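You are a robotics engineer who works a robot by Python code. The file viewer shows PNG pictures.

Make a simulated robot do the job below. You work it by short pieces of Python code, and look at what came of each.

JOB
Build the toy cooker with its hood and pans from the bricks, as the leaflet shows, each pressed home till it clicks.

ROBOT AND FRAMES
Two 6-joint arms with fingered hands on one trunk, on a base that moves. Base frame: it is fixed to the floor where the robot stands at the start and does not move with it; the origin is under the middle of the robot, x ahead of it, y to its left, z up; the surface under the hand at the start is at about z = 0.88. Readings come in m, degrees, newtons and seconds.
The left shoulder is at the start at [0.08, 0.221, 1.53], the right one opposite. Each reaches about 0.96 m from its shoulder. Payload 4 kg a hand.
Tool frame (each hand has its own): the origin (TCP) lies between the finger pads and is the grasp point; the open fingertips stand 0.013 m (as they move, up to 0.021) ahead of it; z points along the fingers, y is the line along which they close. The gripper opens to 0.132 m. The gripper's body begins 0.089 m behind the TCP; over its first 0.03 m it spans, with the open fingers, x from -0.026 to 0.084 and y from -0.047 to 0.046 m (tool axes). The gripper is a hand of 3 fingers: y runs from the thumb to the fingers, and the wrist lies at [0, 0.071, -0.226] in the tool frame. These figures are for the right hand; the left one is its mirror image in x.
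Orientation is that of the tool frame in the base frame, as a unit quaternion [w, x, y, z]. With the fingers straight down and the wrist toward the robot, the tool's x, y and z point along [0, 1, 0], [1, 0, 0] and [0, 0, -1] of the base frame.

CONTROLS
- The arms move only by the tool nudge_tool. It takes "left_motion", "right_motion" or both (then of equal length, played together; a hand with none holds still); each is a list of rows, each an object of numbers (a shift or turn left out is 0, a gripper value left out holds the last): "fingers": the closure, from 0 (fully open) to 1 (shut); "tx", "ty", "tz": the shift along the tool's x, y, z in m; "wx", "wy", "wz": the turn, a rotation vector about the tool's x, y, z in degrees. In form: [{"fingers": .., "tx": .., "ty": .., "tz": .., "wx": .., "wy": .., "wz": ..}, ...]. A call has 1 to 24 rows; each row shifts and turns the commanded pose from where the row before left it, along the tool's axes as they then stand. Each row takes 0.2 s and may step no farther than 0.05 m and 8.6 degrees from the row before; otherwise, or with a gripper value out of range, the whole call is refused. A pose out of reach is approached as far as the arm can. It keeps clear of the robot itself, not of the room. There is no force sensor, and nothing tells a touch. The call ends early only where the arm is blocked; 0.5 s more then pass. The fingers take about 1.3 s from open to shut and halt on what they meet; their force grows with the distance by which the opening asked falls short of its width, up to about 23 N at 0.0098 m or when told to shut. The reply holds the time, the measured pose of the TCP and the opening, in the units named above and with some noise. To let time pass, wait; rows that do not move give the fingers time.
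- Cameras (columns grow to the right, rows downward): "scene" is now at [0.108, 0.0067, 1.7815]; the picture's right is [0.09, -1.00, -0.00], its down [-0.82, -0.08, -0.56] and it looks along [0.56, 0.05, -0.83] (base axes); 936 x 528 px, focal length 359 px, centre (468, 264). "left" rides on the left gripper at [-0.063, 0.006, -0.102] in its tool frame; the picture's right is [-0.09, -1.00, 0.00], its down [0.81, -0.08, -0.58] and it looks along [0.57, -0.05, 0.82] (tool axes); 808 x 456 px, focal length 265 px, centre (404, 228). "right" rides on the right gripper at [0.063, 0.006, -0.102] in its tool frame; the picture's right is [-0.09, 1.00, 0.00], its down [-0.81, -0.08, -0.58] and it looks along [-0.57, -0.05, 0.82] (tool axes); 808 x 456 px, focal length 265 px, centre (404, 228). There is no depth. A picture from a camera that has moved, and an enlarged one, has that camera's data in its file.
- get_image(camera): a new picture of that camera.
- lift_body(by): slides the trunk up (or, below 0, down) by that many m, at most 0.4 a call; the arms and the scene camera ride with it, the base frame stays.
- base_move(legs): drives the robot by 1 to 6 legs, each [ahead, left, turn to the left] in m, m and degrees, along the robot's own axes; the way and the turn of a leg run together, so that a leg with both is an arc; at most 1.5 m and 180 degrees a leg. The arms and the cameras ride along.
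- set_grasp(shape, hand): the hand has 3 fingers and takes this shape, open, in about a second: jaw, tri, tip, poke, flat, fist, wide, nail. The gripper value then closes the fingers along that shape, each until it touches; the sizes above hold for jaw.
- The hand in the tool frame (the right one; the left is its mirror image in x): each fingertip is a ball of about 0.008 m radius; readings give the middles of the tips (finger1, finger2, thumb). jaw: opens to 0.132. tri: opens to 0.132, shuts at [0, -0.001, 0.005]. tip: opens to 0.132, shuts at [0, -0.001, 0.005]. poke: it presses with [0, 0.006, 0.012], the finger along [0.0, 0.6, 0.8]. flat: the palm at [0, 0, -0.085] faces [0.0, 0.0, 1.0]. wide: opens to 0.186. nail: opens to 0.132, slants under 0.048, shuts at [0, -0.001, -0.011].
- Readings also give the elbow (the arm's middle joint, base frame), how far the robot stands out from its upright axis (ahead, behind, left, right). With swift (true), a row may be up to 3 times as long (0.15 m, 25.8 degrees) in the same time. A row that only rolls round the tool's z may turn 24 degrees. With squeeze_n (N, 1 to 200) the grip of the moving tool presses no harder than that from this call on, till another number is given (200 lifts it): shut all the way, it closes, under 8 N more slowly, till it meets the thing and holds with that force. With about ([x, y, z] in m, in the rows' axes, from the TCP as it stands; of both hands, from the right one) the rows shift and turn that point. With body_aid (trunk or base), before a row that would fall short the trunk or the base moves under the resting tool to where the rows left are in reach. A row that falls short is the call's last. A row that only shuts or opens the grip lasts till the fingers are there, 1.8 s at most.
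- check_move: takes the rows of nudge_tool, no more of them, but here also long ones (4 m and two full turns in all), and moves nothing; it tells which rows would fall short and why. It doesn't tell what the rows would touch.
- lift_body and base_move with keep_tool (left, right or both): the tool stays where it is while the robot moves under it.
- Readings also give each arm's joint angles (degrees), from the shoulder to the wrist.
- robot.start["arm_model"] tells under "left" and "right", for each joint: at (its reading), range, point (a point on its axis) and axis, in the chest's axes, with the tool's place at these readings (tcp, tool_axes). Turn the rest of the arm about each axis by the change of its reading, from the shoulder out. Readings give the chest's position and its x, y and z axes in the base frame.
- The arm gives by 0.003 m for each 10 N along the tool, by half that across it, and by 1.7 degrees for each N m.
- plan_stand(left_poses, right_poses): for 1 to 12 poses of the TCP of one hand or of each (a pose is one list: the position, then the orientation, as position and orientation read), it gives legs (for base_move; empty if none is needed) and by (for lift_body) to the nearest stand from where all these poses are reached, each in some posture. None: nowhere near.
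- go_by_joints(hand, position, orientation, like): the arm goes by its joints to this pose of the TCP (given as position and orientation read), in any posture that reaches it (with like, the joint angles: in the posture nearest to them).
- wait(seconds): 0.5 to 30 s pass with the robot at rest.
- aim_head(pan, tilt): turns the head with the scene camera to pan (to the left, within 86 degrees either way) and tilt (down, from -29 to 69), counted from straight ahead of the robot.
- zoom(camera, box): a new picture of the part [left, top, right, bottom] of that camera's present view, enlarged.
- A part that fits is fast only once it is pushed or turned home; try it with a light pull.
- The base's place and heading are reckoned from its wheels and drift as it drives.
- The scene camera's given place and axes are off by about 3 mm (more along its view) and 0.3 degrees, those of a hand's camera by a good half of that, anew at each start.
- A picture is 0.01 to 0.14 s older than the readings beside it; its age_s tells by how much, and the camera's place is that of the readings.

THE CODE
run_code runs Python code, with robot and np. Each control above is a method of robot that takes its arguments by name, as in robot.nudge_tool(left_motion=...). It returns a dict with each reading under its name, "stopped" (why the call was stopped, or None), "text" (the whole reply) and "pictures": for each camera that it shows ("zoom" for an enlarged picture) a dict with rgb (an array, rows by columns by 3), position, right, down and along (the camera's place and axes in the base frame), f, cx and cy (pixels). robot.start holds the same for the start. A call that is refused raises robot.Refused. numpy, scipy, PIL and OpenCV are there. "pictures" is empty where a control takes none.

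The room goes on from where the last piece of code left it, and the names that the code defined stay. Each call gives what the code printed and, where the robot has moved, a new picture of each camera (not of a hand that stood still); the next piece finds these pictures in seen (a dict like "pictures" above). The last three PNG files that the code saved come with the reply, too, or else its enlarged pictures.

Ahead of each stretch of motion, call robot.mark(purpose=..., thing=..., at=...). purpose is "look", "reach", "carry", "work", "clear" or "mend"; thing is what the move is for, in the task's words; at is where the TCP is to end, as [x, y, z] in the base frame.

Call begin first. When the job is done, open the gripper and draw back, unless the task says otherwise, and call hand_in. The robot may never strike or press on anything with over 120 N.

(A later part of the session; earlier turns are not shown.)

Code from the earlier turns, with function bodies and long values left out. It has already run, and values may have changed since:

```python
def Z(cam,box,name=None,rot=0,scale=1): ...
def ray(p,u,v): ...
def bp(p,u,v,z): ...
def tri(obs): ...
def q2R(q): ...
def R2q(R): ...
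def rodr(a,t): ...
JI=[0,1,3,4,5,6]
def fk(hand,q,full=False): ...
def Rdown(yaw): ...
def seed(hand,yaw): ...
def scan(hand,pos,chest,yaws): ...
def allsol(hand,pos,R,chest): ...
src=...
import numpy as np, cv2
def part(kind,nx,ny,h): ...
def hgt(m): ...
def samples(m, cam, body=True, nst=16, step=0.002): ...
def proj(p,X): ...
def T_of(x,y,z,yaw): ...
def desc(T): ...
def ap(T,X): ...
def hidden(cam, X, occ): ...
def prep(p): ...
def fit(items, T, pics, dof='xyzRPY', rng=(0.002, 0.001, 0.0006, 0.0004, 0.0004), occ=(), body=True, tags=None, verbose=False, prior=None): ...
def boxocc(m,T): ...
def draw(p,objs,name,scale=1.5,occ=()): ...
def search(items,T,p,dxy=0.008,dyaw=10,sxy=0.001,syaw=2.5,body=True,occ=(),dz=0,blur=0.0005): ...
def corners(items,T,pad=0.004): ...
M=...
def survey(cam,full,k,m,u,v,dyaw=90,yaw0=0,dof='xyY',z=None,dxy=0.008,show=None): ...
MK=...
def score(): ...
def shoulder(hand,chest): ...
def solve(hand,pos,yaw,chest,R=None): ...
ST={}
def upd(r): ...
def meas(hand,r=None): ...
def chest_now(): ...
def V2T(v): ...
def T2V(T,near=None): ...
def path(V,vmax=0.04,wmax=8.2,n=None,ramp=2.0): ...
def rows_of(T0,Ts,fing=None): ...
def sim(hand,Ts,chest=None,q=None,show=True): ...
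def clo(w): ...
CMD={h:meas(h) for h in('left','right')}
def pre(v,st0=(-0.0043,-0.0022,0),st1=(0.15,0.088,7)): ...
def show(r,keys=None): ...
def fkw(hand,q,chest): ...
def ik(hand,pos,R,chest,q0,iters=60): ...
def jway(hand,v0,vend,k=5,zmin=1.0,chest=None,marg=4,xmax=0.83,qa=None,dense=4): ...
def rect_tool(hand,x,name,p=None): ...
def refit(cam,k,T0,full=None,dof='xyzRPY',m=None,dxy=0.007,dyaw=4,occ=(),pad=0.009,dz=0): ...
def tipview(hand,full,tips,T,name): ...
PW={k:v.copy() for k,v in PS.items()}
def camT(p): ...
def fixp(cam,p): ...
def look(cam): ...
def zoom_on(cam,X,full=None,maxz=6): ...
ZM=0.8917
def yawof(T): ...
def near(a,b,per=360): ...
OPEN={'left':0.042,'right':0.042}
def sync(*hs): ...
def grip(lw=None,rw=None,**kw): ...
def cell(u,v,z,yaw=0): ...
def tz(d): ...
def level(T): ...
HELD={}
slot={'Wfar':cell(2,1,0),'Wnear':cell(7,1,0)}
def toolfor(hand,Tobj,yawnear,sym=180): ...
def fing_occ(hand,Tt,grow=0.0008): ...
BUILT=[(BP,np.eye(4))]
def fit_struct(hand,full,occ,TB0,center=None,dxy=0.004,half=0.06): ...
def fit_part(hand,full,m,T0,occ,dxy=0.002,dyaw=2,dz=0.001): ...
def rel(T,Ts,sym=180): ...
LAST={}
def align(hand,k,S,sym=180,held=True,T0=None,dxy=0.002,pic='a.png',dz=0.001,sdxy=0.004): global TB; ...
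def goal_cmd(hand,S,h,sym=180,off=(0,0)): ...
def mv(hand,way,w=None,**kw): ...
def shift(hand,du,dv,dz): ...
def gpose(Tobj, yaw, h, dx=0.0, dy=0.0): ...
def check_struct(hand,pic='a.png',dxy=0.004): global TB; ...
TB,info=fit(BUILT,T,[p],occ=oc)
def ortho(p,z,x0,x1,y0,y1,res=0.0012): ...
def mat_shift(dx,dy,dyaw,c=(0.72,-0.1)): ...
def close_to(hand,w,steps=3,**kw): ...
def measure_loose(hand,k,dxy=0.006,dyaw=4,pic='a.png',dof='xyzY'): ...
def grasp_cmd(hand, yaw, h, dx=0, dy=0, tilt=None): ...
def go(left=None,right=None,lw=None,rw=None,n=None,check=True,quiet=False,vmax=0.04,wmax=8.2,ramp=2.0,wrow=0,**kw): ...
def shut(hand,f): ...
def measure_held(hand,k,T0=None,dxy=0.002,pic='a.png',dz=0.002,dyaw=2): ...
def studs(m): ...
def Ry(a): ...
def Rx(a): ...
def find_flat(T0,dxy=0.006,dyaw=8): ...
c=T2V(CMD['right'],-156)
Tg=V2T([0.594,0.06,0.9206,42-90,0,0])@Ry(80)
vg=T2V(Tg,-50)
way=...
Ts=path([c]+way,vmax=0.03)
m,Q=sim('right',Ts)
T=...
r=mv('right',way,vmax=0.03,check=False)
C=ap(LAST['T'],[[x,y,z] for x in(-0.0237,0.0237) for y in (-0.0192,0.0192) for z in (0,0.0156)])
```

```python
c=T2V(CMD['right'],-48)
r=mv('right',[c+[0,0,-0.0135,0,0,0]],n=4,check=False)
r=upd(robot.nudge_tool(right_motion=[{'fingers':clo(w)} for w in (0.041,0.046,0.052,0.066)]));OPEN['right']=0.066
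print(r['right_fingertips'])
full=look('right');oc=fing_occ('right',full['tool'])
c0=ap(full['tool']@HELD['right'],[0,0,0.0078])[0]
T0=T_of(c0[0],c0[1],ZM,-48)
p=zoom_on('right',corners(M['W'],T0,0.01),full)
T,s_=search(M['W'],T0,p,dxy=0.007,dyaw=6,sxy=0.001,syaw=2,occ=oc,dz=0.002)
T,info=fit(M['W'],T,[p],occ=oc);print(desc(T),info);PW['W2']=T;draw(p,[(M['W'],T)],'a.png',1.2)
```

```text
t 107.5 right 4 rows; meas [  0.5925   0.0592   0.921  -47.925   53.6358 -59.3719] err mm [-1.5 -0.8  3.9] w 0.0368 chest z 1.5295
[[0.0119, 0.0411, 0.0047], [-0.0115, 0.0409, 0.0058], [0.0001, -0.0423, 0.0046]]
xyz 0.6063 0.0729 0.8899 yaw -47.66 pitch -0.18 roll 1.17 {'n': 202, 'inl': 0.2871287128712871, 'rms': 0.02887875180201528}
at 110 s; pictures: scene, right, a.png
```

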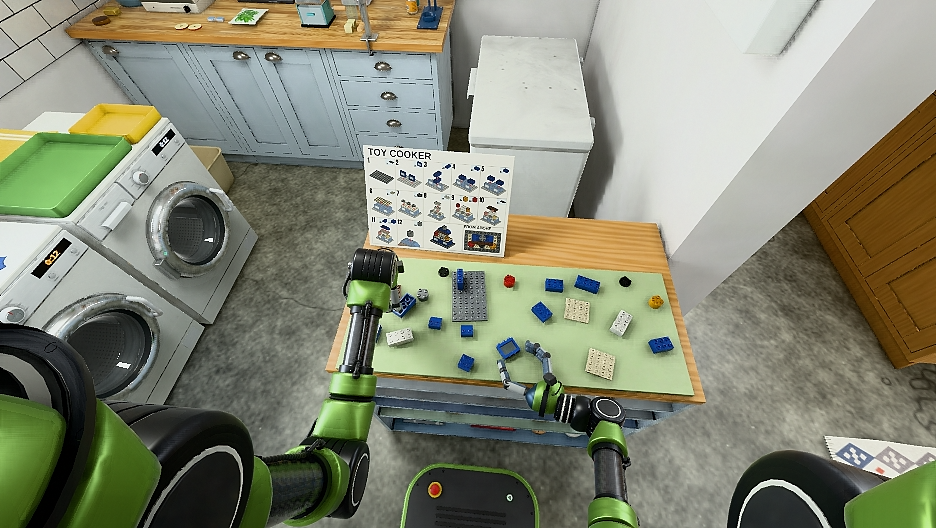

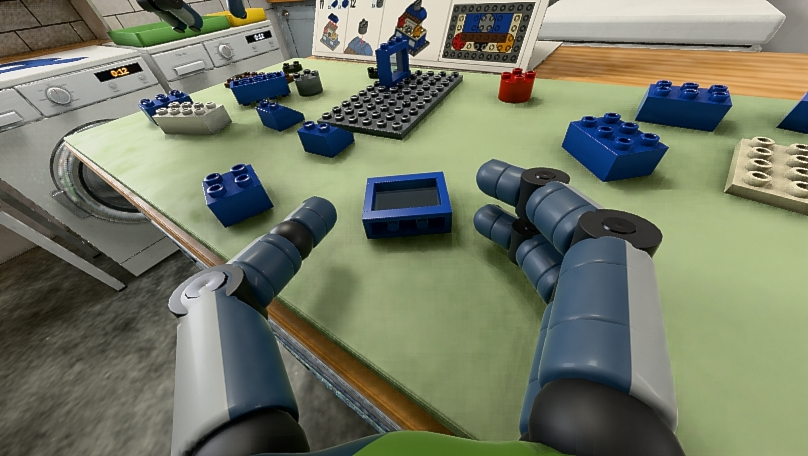

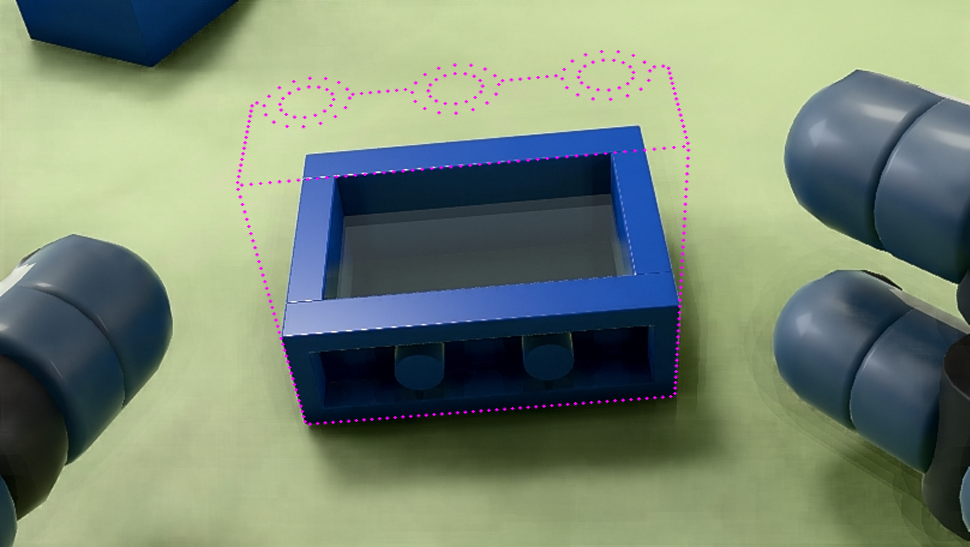

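```python
import inspect
from PIL import Image
p=look('scene');Image.fromarray(p['rgb']).save('/tmp/s.png')
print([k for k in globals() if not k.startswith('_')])
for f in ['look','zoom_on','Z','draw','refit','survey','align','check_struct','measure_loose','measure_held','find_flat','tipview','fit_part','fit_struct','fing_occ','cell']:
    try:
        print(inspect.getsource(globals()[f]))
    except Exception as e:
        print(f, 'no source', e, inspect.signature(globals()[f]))
```

```text
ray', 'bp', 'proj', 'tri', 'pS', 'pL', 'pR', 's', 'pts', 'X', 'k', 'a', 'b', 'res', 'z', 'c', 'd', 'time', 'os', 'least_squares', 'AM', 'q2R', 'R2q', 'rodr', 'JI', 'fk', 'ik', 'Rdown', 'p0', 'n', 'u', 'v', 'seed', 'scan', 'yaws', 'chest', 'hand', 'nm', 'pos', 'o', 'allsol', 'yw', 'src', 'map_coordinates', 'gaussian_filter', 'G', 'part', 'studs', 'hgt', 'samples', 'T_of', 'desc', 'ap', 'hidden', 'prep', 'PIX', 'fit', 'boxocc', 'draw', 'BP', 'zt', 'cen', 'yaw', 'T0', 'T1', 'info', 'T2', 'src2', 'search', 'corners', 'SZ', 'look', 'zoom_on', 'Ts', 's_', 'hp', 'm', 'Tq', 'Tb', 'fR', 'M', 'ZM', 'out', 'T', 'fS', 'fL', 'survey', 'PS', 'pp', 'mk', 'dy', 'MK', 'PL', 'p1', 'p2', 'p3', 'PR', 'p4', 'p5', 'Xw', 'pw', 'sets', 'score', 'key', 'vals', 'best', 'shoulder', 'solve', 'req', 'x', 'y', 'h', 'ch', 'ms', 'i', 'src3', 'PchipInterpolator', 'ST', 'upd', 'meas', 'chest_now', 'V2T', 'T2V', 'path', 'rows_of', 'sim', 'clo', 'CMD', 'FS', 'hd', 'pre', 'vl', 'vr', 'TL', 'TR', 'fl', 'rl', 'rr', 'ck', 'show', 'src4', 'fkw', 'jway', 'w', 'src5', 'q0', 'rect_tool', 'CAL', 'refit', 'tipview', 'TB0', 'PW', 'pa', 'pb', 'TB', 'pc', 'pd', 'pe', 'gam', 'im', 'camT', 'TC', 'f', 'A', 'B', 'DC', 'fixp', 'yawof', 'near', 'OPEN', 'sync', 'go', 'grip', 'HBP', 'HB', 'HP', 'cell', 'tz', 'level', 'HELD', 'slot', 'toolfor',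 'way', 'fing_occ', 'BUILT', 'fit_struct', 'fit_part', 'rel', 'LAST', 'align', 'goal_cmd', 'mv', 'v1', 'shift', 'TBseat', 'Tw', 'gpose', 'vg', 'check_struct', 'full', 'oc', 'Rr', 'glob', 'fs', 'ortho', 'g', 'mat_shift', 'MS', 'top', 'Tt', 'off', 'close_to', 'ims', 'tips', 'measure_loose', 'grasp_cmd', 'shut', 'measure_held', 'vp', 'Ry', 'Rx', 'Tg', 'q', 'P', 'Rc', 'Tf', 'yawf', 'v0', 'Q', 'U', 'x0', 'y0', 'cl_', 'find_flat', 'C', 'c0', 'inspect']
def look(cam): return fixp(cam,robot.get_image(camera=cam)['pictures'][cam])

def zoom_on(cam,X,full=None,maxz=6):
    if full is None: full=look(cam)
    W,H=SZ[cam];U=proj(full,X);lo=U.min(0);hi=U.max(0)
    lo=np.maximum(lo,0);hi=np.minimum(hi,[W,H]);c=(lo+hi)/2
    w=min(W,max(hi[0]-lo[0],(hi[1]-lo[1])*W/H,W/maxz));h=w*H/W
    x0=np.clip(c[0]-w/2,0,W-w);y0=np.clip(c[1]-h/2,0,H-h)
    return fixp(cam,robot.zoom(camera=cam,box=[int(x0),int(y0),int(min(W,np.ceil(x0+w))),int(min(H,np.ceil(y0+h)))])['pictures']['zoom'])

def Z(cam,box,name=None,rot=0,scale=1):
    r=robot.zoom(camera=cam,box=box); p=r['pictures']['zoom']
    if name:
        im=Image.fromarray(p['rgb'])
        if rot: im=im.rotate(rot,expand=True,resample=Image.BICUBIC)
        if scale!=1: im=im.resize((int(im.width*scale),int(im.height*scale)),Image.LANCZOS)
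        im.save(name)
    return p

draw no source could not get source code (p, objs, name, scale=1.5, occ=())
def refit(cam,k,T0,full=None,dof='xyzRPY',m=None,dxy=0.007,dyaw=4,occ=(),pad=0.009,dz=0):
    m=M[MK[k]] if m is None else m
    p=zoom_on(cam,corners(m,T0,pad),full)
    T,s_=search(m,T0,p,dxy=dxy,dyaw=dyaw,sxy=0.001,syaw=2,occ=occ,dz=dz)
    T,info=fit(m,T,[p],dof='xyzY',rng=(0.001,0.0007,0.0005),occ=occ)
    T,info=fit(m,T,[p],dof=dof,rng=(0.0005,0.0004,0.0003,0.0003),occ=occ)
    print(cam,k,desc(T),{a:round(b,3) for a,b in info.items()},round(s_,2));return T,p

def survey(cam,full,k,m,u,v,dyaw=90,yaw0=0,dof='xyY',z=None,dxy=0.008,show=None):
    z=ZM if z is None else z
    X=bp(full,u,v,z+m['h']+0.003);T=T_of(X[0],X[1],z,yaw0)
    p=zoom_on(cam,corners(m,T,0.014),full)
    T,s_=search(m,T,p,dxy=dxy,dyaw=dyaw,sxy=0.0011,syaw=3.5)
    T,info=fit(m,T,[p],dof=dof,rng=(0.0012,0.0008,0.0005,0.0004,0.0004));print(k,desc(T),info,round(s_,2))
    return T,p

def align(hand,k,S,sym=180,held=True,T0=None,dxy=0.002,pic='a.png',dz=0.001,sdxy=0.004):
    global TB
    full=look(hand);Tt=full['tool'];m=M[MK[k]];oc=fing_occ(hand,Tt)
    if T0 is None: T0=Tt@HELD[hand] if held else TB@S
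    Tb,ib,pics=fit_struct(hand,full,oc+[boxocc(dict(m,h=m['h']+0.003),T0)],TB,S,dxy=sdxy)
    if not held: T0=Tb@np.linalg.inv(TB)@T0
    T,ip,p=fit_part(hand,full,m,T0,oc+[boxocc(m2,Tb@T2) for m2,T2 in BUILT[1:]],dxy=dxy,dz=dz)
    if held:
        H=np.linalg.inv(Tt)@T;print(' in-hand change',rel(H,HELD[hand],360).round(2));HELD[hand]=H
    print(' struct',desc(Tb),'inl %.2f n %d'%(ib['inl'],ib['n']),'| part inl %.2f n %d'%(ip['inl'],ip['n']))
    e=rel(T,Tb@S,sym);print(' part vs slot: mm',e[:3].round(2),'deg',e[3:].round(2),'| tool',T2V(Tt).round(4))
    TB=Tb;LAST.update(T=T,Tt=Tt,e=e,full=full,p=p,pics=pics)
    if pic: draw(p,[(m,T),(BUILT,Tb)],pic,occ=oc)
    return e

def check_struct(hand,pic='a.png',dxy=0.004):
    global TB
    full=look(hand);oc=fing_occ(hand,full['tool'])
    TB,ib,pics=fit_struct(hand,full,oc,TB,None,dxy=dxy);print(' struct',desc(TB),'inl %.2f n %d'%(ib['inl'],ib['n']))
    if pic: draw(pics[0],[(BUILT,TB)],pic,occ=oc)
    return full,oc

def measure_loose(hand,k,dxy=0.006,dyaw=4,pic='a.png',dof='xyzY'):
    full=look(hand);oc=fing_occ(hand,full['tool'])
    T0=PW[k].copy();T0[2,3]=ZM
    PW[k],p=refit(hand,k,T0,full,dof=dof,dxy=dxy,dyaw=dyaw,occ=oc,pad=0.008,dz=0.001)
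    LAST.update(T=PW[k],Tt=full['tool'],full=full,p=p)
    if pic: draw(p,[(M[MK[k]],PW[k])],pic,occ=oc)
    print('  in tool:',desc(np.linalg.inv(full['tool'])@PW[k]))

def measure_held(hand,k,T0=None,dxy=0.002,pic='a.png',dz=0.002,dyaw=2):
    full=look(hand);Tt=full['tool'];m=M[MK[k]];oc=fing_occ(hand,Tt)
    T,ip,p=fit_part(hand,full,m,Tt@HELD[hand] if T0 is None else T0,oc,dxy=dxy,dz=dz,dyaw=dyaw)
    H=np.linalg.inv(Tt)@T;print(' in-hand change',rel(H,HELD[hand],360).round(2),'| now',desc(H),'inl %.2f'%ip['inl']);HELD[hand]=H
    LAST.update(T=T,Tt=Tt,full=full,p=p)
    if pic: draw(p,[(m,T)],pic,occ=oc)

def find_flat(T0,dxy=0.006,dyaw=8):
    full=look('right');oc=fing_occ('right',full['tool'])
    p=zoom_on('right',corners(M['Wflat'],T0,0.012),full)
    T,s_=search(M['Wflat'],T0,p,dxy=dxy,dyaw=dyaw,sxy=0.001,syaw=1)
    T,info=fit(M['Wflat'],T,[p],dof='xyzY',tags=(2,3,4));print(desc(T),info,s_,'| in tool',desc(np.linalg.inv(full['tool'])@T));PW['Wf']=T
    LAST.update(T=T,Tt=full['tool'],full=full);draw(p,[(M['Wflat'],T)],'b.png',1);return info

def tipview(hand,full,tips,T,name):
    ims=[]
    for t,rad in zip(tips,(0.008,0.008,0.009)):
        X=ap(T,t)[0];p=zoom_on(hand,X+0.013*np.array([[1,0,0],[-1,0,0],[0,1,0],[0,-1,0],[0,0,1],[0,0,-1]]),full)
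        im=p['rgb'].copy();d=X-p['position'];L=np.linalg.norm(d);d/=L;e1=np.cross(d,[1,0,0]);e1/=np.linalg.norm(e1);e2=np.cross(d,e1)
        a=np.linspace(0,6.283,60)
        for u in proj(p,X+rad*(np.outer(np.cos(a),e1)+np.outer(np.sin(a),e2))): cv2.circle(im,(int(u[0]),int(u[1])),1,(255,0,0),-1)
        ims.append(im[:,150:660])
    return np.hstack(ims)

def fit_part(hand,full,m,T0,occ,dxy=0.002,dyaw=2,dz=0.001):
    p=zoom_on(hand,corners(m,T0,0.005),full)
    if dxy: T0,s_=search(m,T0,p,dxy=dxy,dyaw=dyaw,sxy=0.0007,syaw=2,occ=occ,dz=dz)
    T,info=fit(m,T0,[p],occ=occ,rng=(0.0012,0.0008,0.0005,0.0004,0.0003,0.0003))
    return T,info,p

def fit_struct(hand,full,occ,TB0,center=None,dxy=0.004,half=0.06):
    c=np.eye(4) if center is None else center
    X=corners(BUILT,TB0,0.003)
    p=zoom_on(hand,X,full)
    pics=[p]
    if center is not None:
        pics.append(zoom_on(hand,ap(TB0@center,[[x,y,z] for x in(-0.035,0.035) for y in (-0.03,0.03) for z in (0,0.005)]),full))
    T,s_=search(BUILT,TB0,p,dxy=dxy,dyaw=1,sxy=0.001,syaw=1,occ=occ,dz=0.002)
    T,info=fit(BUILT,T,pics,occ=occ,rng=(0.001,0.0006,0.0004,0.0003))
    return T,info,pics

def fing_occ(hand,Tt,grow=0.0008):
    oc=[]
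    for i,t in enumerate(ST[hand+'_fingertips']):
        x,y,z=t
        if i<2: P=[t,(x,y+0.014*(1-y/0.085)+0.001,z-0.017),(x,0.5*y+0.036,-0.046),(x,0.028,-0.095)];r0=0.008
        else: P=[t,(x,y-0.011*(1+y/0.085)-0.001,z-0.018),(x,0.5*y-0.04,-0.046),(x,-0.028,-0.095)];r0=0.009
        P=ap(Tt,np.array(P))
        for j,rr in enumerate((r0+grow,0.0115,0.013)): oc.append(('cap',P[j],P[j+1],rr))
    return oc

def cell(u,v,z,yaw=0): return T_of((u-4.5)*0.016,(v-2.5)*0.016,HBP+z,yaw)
at 110 s; pictures: s.png
```

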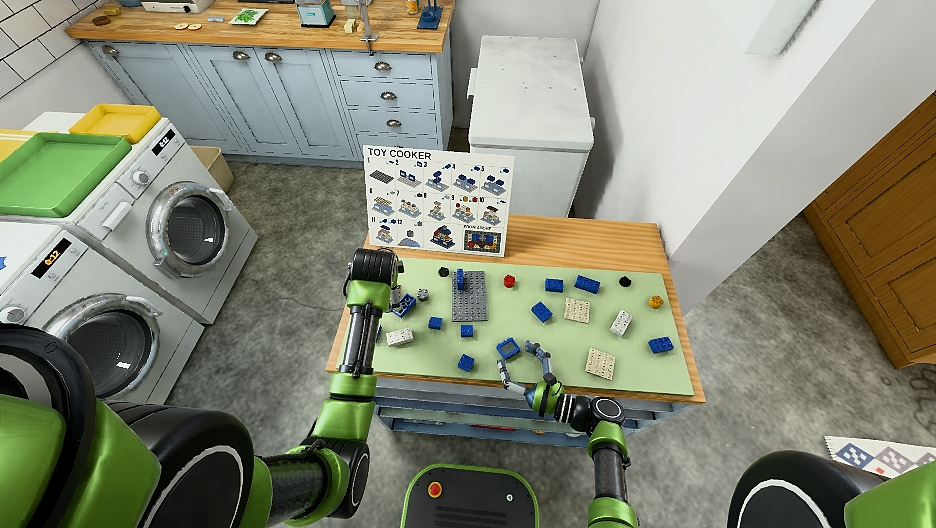

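View /tmp/s.png

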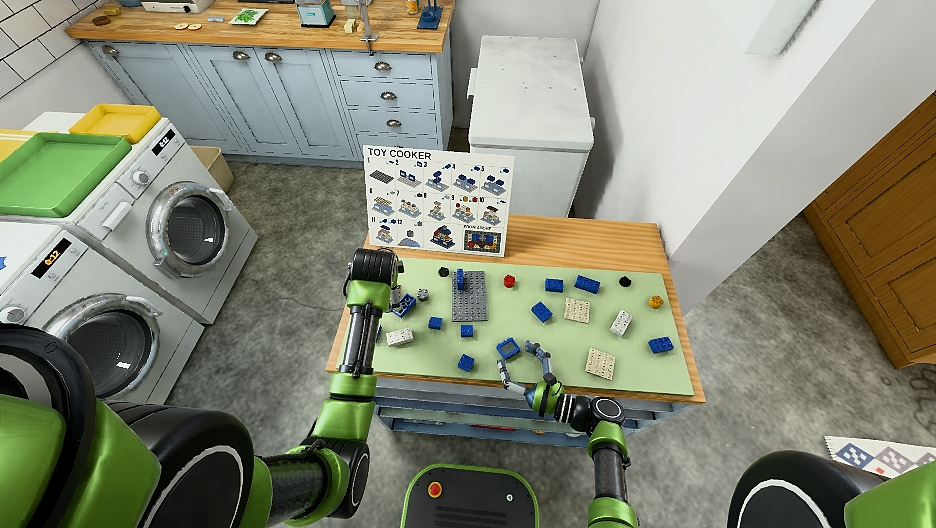

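```python
p=Z('scene',[380,250,600,400],'/tmp/z.png')
pr=look('right');Image.fromarray(pr['rgb']).resize((1212,684)).save('/tmp/r.png')
pl=look('left');Image.fromarray(pl['rgb']).resize((1212,684)).save('/tmp/l.png')
print(ST['text'] if 'text' in ST else ST.keys())
print(CMD['right'].round(3),CMD['left'].round(3))
```

```text
dict_keys(['stopped', 'clock', 'left_position', 'left_orientation', 'left_grip_width', 'left_shape', 'left_fingertips', 'left_joint angles', 'left_elbow', 'right_position', 'right_orientation', 'right_grip_width', 'right_shape', 'right_fingertips', 'right_joint angles', 'right_elbow', 'trunk travel left (down, up)', 'robot x, y, heading', 'stands out', 'chest position', 'chest axes', 'head pan, tilt', 'arm_model', "left joints allow a turn about the tool's z of", "right joints allow a turn about the tool's z of"])
[[ 0.129  0.669  0.732  0.594]
 [ 0.116 -0.743  0.659  0.06 ]
 [ 0.985 -0.    -0.174  0.917]
 [ 0.     0.     0.     1.   ]] [[ 0.342 -0.94   0.     0.665]
 [-0.94  -0.342  0.     0.385]
 [ 0.     0.    -1.     0.985]
 [ 0.     0.     0.     1.   ]]
at 110 s; pictures: z.png, r.png, l.png
```

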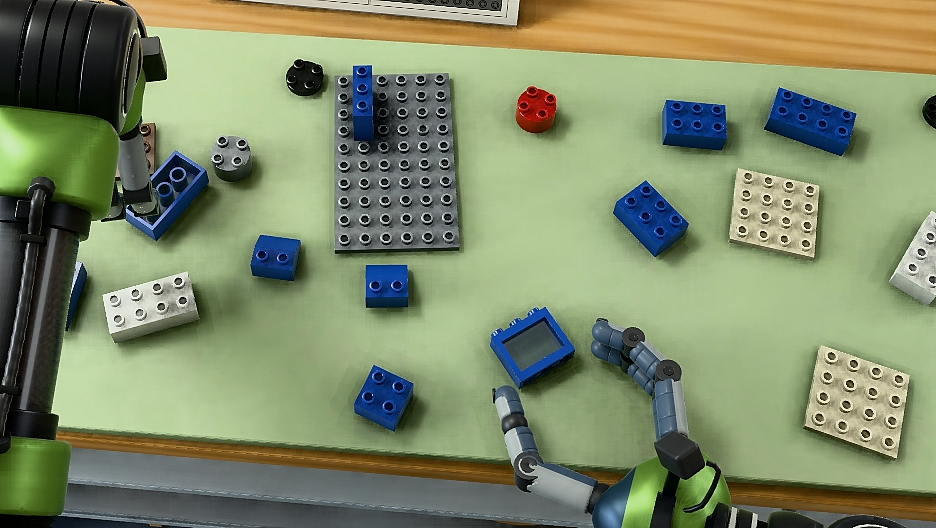

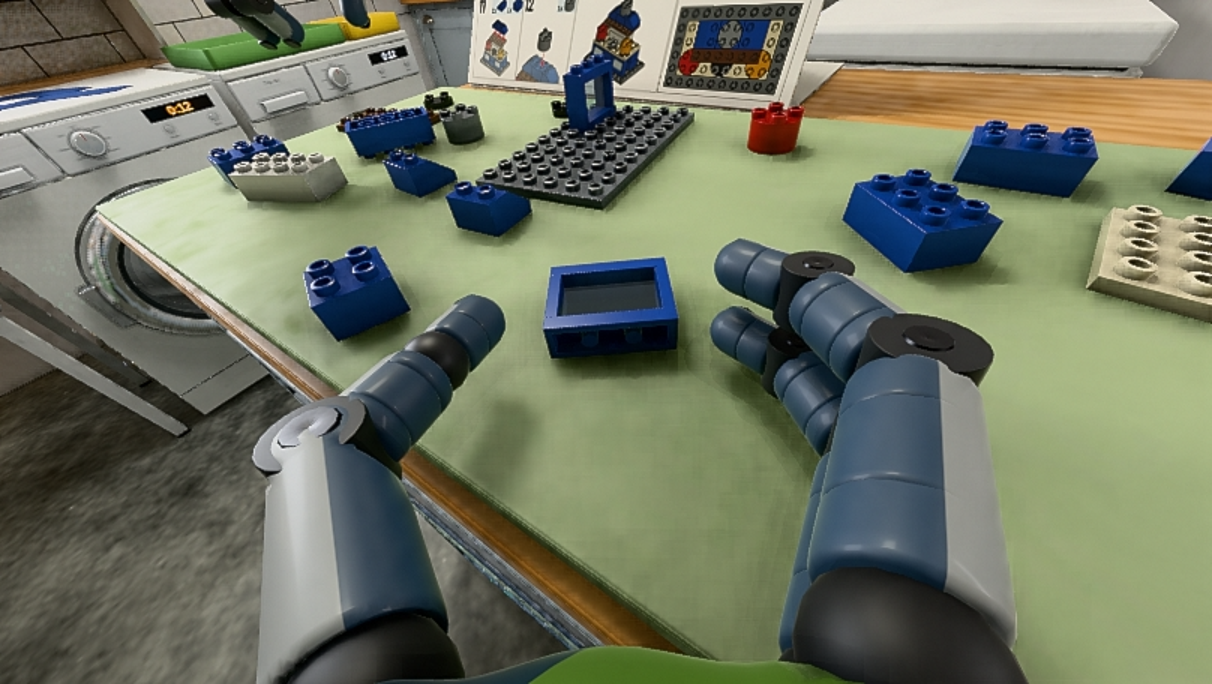

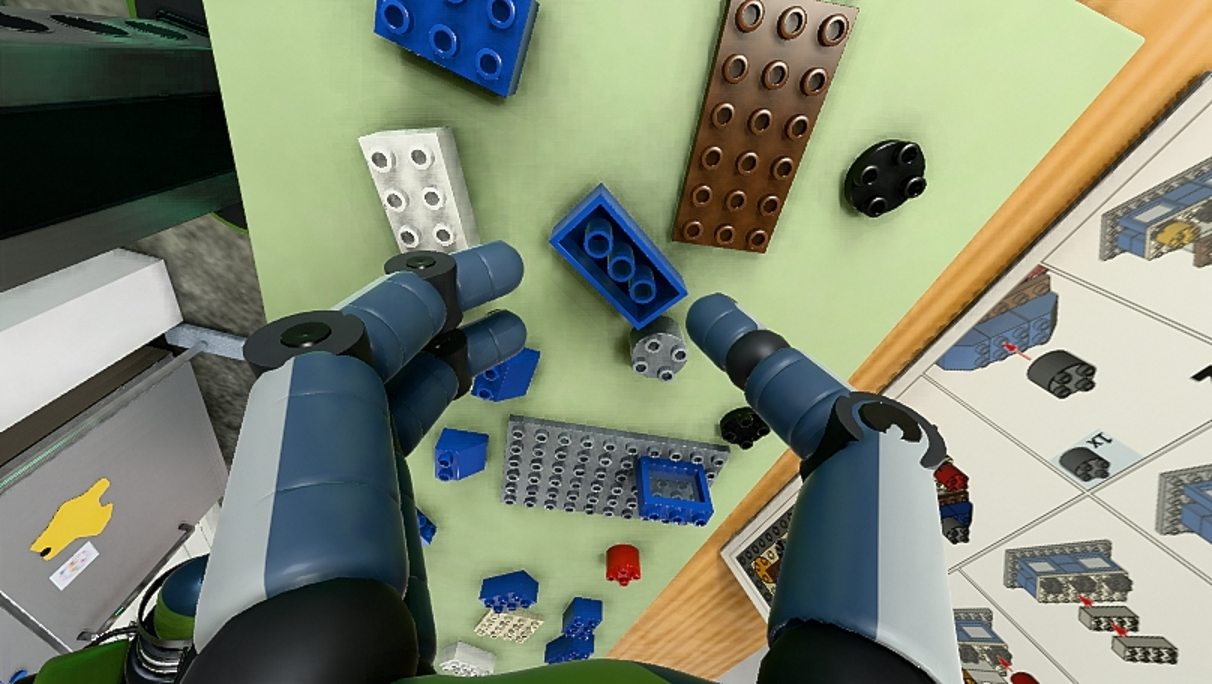

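```python
for k,m in M.items(): print(k,{a:(b if np.isscalar(b) else np.shape(b)) for a,b in m.items()})
print(MK)
for k in ('W','Wflat'):
    m=M[k]
    for a,b in m.items():
        if isinstance(b,np.ndarray) and b.ndim==2 and b.shape[1]==3: print(k,a,b.min(0).round(4),b.max(0).round(4))
print(robot.start['arm_model']['right'])
print(ST['right_fingertips'],ST['left_fingertips'],ST['right_grip_width'],ST['left_grip_width'],ST['left_joint angles'])
```

```text
W {'kind': 'box', 'nx': 3, 'ny': 1, 'h': 0.0384}
B24 {'kind': 'box', 'nx': 4, 'ny': 2, 'h': 0.0192}
B23 {'kind': 'box', 'nx': 3, 'ny': 2, 'h': 0.0192}
B22 {'kind': 'box', 'nx': 2, 'ny': 2, 'h': 0.0192}
T {'kind': 'box', 'nx': 4, 'ny': 4, 'h': 0.0064}
K {'kind': 'round', 'nx': 2, 'ny': 2, 'h': 0.0064}
Rd {'kind': 'round', 'nx': 2, 'ny': 2, 'h': 0.0192}
Br {'kind': 'box', 'nx': 6, 'ny': 3, 'h': 0.0064}
S {'kind': 'slope', 'nx': 2, 'ny': 2, 'h': 0.0192}
Wflat {'kind': 'box', 'nx': 3, 'ny': 2.43125, 'h': 0.0156, 'plain': True}
{'W1': 'W', 'W2': 'W', 'B24a': 'B24', 'B24b': 'B24', 'B23a': 'B23', 'B23b': 'B23', 'B23c': 'B23', 'B23d': 'B23', 'T1': 'T', 'T2': 'T', 'K1': 'K', 'K2': 'K', 'K3': 'K', 'R': 'Rd', 'Y': 'Rd', 'G': 'Rd', 'S1': 'S', 'S2': 'S', 'B22': 'B22', 'Wh1': 'B24', 'Wh2': 'B24', 'Br': 'Br', 'Wf': 'Wflat'}
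{'at': [-3.11, 52.64, 0.0, 23.45, 2.22, -115.91, 3.36], 'range': [[-107.0, 107.0], [-66.0, 124.0], [0.0, 0.0], [2.0, 147.0], [-164.0, 164.0], [-115.0, 115.0], [-172.0, 172.0]], 'point': [[0.0737, -0.221, 0.104], [0.0741, -0.221, 0.0004], [0.1636, -0.2161, -0.0675], [0.3955, -0.2035, -0.1958], [0.4927, -0.1983, -0.2585], [0.7183, -0.186, -0.3136], [0.6736, -0.186, -0.3675]], 'axis': [[0.0039, 0.0001, -1.0], [0.0543, -0.9985, 0.0001], [0.0, 0.0, 0.0], [0.0543, -0.9985, 0.0001], [0.9702, 0.0527, -0.2367], [0.0451, -0.9983, -0.0375], [-0.6382, 0.0001, -0.7699]], 'slides': [False, False, False, False, False, False, False], 'tcp': [0.6489, -0.186, -0.5396], 'tool_axes': [[0.0, 1.0, 0.0001], [1.0, 0.0, 0.006], [0.006, 0.0001, -1.0]]}
[[0.0119, 0.0411, 0.0047], [-0.0115, 0.0409, 0.0058], [0.0001, -0.0423, 0.0046]] [[-0.0114, 0.033, 0.0049], [0.0117, 0.0331, 0.0047], [-0.0004, -0.0345, 0.0041]] 0.0652 0.0503 [0.1, 1.0, 0.0, 104.6, -9.1, -66.4, -166.1]
at 110 s; pictures: none, as the robot has not moved
```

```python
find_flat(T_of(0.625,0.09,ZM,-48),dxy=0.012,dyaw=8)
def Thor(p,H,cam_up=True,hand='right',pitch=0):
    z=np.array([np.cos(np.radians(H))*np.cos(np.radians(pitch)),np.sin(np.radians(H))*np.cos(np.radians(pitch)),-np.sin(np.radians(pitch))])
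    s=(1 if hand=='right' else -1)*(1 if cam_up else -1)
    y=np.cross(z,[0,0,s]);y/=np.linalg.norm(y);T=np.eye(4);T[:3,:3]=np.stack([np.cross(y,z),y,z],1);T[:3,3]=p;return T
print(T2V(CMD['right']),T2V(Thor([0.6,0.06,0.92],42,pitch=10)))
ch=chest_now();qr=np.array(ST['right_joint angles'])[JI]
for P in ([0.64,0.14,1.0],[0.66,0.17,1.0]):
  for H in (42,55,65,80,90):
    T=Thor(P,H);q,e,m=ik('right',T[:3,3],T[:3,:3],ch,qr)
    ql,ml=solve('left',np.array(P)+[0,0,0.012],H-180,ch)
    print(P,H,q.round(),round(e,4),m.min().round(),'| left',ql.round(),round(ml))
```

```text
xyz 0.6146 0.0806 0.8898 yaw -47.61 pitch 0.00 roll 0.00 {'n': 107, 'inl': 0.9439252336448598, 'rms': 0.043132656806797176} 0.2903674667110779 | in tool xyz -0.0227 -0.0002 0.0357 yaw 90.07 pitch -0.15 roll 99.99
[  0.594        0.06         0.9171     -48.          53.53044851 -59.45158604] [  0.6          0.06         0.92       -48.          53.53044851 -59.45158604]
[0.64, 0.14, 1.0] 42 [ -6. -12.  82.  98. -71. -22.] 0.0 44.0 | left [ -38.   10.   98.  -38.  -93. -115.] 22
[0.64, 0.14, 1.0] 55 [  0.  -6.  76.  91. -88. -20.] 0.0 27.0 | left [ -38.   12.   95.  -41. -101. -104.] 14
[0.64, 0.14, 1.0] 65 [   2.    0.   69.   86. -100.  -21.] 0.0 15.0 | left [ -38.   14.   92.  -42. -107.  -96.] 8
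[0.64, 0.14, 1.0] 80 [   3.   11.   56.   79. -114.  -26.] 0.0 1.0 | left [ -37.   17.   89.  -41. -115.  -84.] 0
[0.64, 0.14, 1.0] 90 [   2.   20.   43.   72. -121.  -32.] 0.0 -6.0 | left [ -37.   19.   86.  -40. -120.  -76.] -5
[0.66, 0.17, 1.0] 42 [-11.  -8.  78.  99. -66. -22.] 0.0 49.0 | left [ -33.   10.   98.  -37.  -91. -118.] 24
[0.66, 0.17, 1.0] 55 [ -5.  -2.  72.  92. -84. -20.] 0.0 31.0 | left [ -33.   13.   94.  -40.  -98. -107.] 17
[0.66, 0.17, 1.0] 65 [ -2.   4.  64.  88. -96. -21.] 0.0 19.0 | left [ -33.   14.   92.  -41. -104.  -99.] 11
[0.66, 0.17, 1.0] 80 [  -1.   16.   49.   80. -110.  -27.] 0.0 5.0 | left [ -33.   17.   88.  -42. -112.  -88.] 3
[0.66, 0.17, 1.0] 90 [  -1.   27.   31.   72. -117.  -36.] 0.0 -2.0 | left [ -33.   19.   85.  -41. -118.  -79.] -3
at 110 s; pictures: b.png
```

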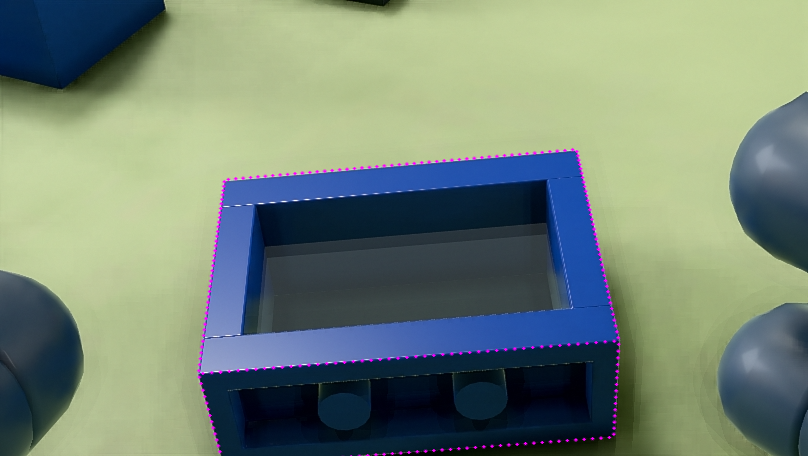

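```python
Ts=TB@slot['Wnear'];print(desc(Ts),desc(TB))
for z in (0.93,0.96,1.0):
    for yw in (-77,-80,103):
        q,m=solve('left',np.r_[Ts[:2,3],z],yw,ch);print(z,yw,q.round(),round(m))
src6='''
def capture(hand,boxes):
    full=look(hand);return full,[zoom_on(hand,X,full) for X in boxes]
def held_pred(hand): return meas(hand)@HELD[hand]
def fitp(m,T0,p,occ,dxy=0.002,dyaw=2,dz=0.001):
    if dxy: T0,s_=search(m,T0,p,dxy=dxy,dyaw=dyaw,sxy=0.0007,syaw=2,occ=occ,dz=dz)
    return fit(m,T0,[p],occ=occ,rng=(0.0012,0.0008,0.0005,0.0004,0.0003,0.0003))
def align(hand,k,S,sym=180,held=True,T0=None,dxy=0.002,pic='a.png',dz=0.001,sdxy=0.004,cam=None,dyaw=2):
    global TB
    cam=cam or hand;m=M[MK[k]]
    Tp=T0 if T0 is not None else (held_pred(hand) if held else TB@S)
    full,(p,ps,pc)=capture(cam,[corners(m,Tp,0.006),corners(BUILT,TB,0.003),ap(TB@S,[[x,y,z] for x in(-0.04,0.04) for y in (-0.035,0.035) for z in (0,0.005)])])
    Tt=full['tool'];oc=fing_occ(cam,Tt)
    if cam!=hand: oc=oc+fing_occ(hand,meas(hand))
    if T0 is None and held and cam==hand: Tp=Tt@HELD[hand]
    o1=oc+[boxocc(dict(m,h=m['h']+0.003),Tp)]
    Tb,s_=search(BUILT,TB,ps,dxy=sdxy,dyaw=1,sxy=0.001,syaw=1,occ=o1,dz=0.002)
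    Tb,ib=fit(BUILT,Tb,[ps,pc],occ=o1,rng=(0.001,0.0006,0.0004,0.0003))
    if not held and T0 is None: Tp=Tb@S
    T,ip=fitp(m,Tp,p,oc+[boxocc(m2,Tb@T2) for m2,T2 in BUILT[1:]],dxy,dyaw,dz)
    if held and cam==hand:
        H=np.linalg.inv(Tt)@T;print(' in-hand change',rel(H,HELD[hand],360).round(2));HELD[hand]=H
    print(' struct',desc(Tb),'inl %.2f n %d'%(ib['inl'],ib['n']),'| part inl %.2f n %d'%(ip['inl'],ip['n']))
    e=rel(T,Tb@S,sym);print(' part vs slot: mm',e[:3].round(2),'deg',e[3:].round(2),'| tool',T2V(Tt).round(4))
    TB=Tb;LAST.update(T=T,Tt=Tt,e=e,full=full,p=p,pics=[ps,pc],oc=oc)
    if pic: draw(p,[(m,T),(BUILT,Tb)],pic,occ=oc)
    return e
def save(p,name,s=1.0):
    im=Image.fromarray(p['rgb'])
    if s!=1: im=im.resize((int(im.width*s),int(im.height*s)),Image.LANCZOS)
    im.save(name)
'''
exec(src6)
print(src[:200])
import dis
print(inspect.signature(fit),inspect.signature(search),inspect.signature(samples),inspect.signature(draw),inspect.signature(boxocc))
```

```text
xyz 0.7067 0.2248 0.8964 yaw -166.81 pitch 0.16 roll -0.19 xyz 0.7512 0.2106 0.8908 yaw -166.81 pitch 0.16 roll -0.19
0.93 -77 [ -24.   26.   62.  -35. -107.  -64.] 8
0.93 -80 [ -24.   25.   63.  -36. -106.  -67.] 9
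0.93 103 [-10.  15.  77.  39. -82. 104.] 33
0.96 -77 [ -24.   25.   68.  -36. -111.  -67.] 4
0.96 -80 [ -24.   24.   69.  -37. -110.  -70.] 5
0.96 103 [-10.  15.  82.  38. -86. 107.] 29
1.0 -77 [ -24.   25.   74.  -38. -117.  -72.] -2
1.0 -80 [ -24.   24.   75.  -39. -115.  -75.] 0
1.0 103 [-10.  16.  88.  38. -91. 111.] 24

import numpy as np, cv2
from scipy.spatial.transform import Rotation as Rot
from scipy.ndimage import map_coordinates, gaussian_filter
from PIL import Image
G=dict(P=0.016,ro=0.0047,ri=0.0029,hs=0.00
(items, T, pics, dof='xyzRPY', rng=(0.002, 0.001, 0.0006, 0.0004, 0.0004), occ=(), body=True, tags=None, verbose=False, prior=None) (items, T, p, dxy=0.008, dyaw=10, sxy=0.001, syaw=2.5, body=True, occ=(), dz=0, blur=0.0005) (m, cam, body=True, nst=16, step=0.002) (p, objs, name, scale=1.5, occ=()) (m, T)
at 110 s; pictures: none, as the robot has not moved
```

```python
Wf=PW['Wf'].copy();Wf[2,3]=ZM;PW['Wf']=Wf
vg=gpose(Wf,-47.6,0.014,dx=-0.003);print(vg)
v0=T2V(CMD['right'],-48)
w1=v0+[0.003,0.003,0.025,0,0,0];w1[4:]*=0.8
w2=np.r_[vg[:2],ZM+0.052,vg[3],v0[4:]*0.3]
w3=np.r_[vg[:2],ZM+0.042,vg[3],0,0]
Ts=path([v0,w1,w2,w3]);sim('right',Ts)
robot.mark(purpose='mend',thing='fallen window',at=[float(x) for x in w3[:3]])
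mv('right',[w1,w2,w3])
find_flat(PW['Wf'])
```

```text
[  0.61243016   0.0785528    0.9107     -47.6          0.           0.        ]
right 11 margins [31, 33, 33, 32, 30, 26, 22, 17, 12, 8, 6] end q [ -14    6   89   39 -109   77]
 t 112.5 right 11 rows; meas [  0.6118   0.0793   0.9346 -47.5465   0.1245  -0.3205] err mm [-0.6  0.7  0.9] w 0.0653 chest z 1.5298
xyz 0.6140 0.0806 0.8905 yaw -47.66 pitch 0.00 roll 0.00 {'n': 121, 'inl': 0.8181818181818182, 'rms': 0.04349390674625978} 0.38321693085426906 | in tool xyz 0.0030 0.0021 0.0434 yaw 90.03 pitch 0.06 roll 179.69
at 112 s; pictures: scene, right, b.png
```

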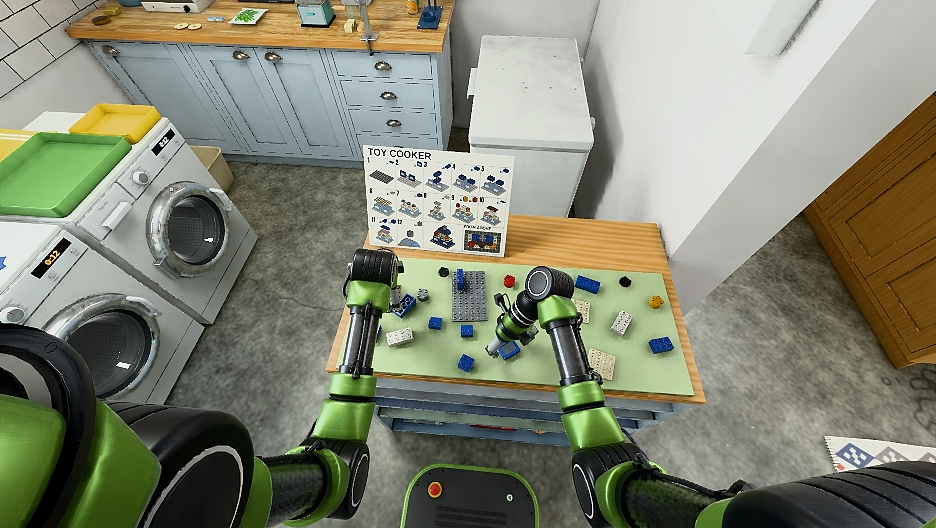

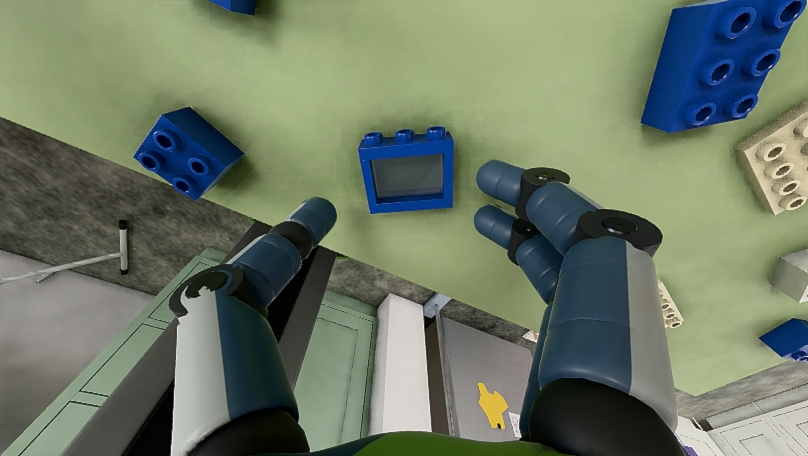

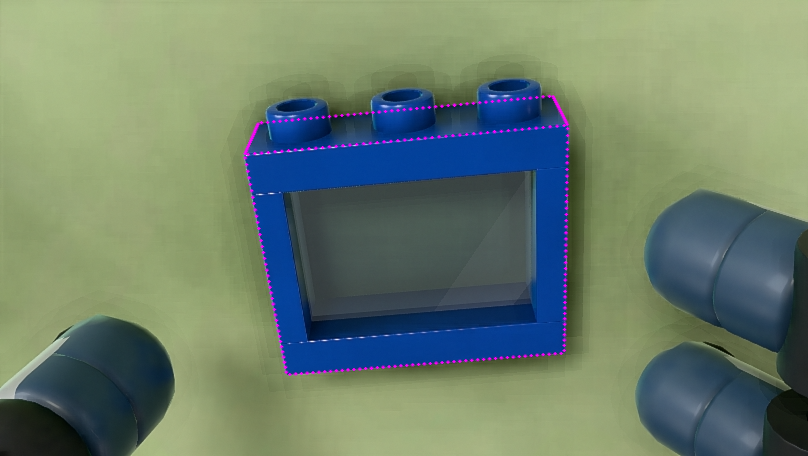

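```python
vg=grasp_cmd('right',-47.66,0.014,dx=-0.003,dy=0.0005);print(vg, T2V(CMD['right']))
robot.mark(purpose='reach',thing='window',at=[float(x) for x in vg[:3]])
va=vg.copy();va[2]+=0.012
mv('right',[va,vg],vmax=0.008)
r=shut('right',10);print(r['right_position'])
v=vg.copy();v[2]+=0.005
r=mv('right',[v],n=3)
print(r['right_fingertips'])
# upright model pose from the flat one
Tf=PW['Wf'];F2W=np.eye(4);F2W[:3,:3]=np.array([[1,0,0],[0,0,-1],[0,1,0]]).T;F2W[:3,3]=[0,-0.0192,0.0078]
Tw=Tf@F2W;print('up dir',Tw[:3,2])
HELD['right']=np.linalg.inv(V2T(vg)@np.linalg.inv(CMD['right'])@CMD['right'])@Tw
measure_held('right','W2',dxy=0.004,dz=0.003)
print(HELD['right'].round(4),ST['clock'])
```

```text
[  0.61424544   0.07667583   0.90928347 -47.6338059   -0.24925325   0.18680687] [  0.61243016   0.0785528    0.9337     -47.6          0.           0.        ]
 t 113.9 right 5 rows; meas [  0.6138   0.0779   0.9098 -47.5465  -0.4273  -0.166 ] err mm [-0.4  1.2  0.5] w 0.0653 chest z 1.5298
 t 115.6 w 0.0386 tips [[0.0122, 0.0253, 0.0047], [-0.0124, 0.027, 0.0059], [-0.0001, -0.0319, 0.005]] gap 0.0410 None
[0.6156, 0.0769, 0.9137]
 t 116.6 right 3 rows; meas [  0.6143   0.0764   0.9151 -47.5465  -0.4273  -0.166 ] err mm [ 0.1 -0.3  0.8] w 0.0386 chest z 1.5298
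[[0.0131, 0.0228, 0.0049], [-0.0129, 0.024, 0.0051], [-0.0001, -0.029, 0.0025]]
up dir [0.73912393 0.67356946 0.        ]
 in-hand change [ 1.48  1.06  1.57  0.94 -3.66  0.68] | now xyz -0.0151 -0.0016 0.0122 yaw 86.35 pitch -0.69 roll 91.27 inl 0.86
[[ 0.0636  0.0214  0.9977 -0.0151]
 [ 0.9979 -0.0135 -0.0633 -0.0016]
 [ 0.0121  0.9997 -0.0222  0.0122]
 [ 0.      0.      0.      1.    ]] 116.6
at 117 s; pictures: scene, right, a.png
```

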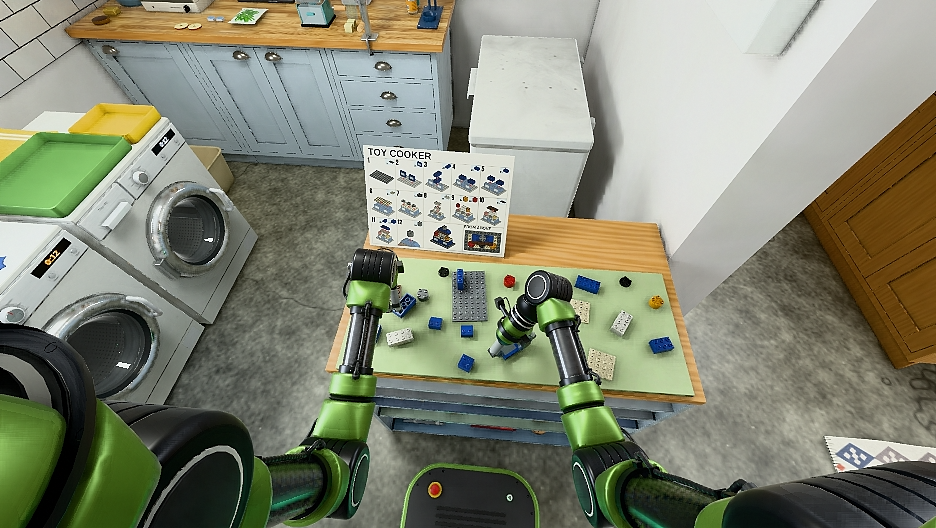

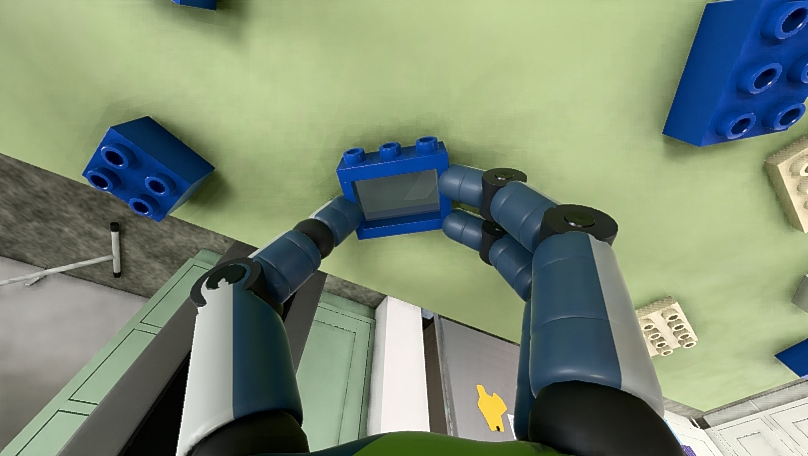

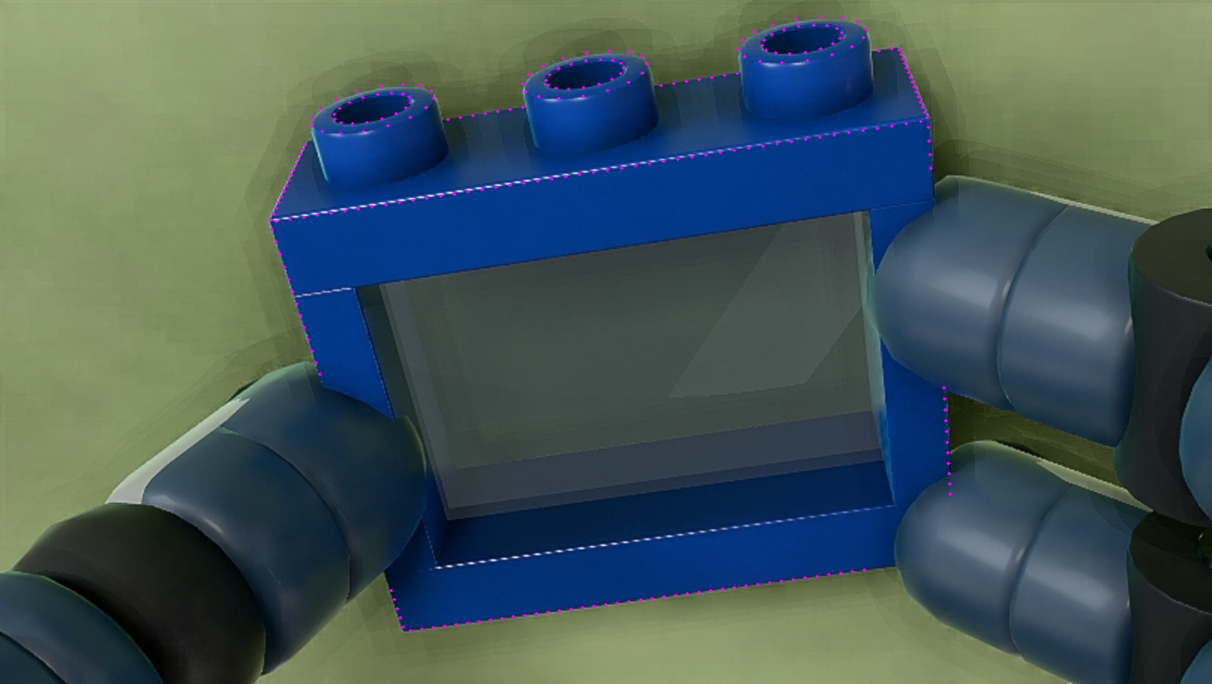

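```python
Twin=T_of(0.65,0.15,0.968,-45)
cands=[Twin@T_of(0,0,0,k*180)@np.linalg.inv(HELD['right']) for k in (0,1)]
Tt=[T for T in cands if T[0,2]>0][0];vr=T2V(Tt,-45);print(vr)
v0=T2V(CMD['right'],-48)
w1=v0.copy();w1[2]+=0.035;w1[4:]=vr[4:]*0.15
wayR=[w1,vr]
yl=-135;pl_=Twin[:3,3]+np.array([np.cos(np.radians(135)),np.sin(np.radians(135)),0])*0.004
vl=np.r_[pl_[:2],0.968+0.0384+0.03,yl,0,0]
l0=T2V(CMD['left'],-160);l1=(l0+vl)/2;l1[2]=vl[2]+0.005
sim('right',path([v0]+wayR));sim('left',path([l0,l1,vl]))
robot.mark(purpose='mend',thing='window (stand it up and pass it to the left hand)',at=[float(x) for x in vr[:3]])
r=go(left=[l1,vl],right=wayR,lw=0.038,wrow=3)
print(r['right_fingertips'],r['right_grip_width'])
Tp=held_pred('right')
fl,(pL,)=capture('left',[corners(M['W'],Tp,0.02)])
fr,(pR,)=capture('right',[corners(M['W'],Tp,0.012)])
save(pL,'a.png',1.5);save(pR,'b.png',1.5)
```

```text
[  0.64332557   0.13989677   0.98319551 -49.32349707  61.97581856 -63.49211698]
right 12 margins [8, 10, 14, 19, 24, 28, 33, 36, 39, 40, 40, 39] end q [ -4 -10  76  98 -75 -21]
left 8 margins [10, 16, 23, 31, 27, 23, 19, 17] end q [ -36   11  101  -38  -97 -116]
 t 119.5 left 12 rows; meas [   0.6447    0.1541    1.0367 -135.0282    0.0439    0.1058] err mm [-2.5  1.3  0.3] w 0.0378 chest z 1.5314
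 t 119.5 right 12 rows; meas [  0.6417   0.138    0.9851 -49.0194  62.0915 -63.5282] err mm [-1.6 -1.9  1.9] w 0.0386 chest z 1.5314
[[0.0131, 0.0228, 0.0049], [-0.0129, 0.024, 0.0051], [0.0003, -0.0292, 0.0034]] 0.0386
at 120 s; pictures: scene, right, left, a.png, b.png
```

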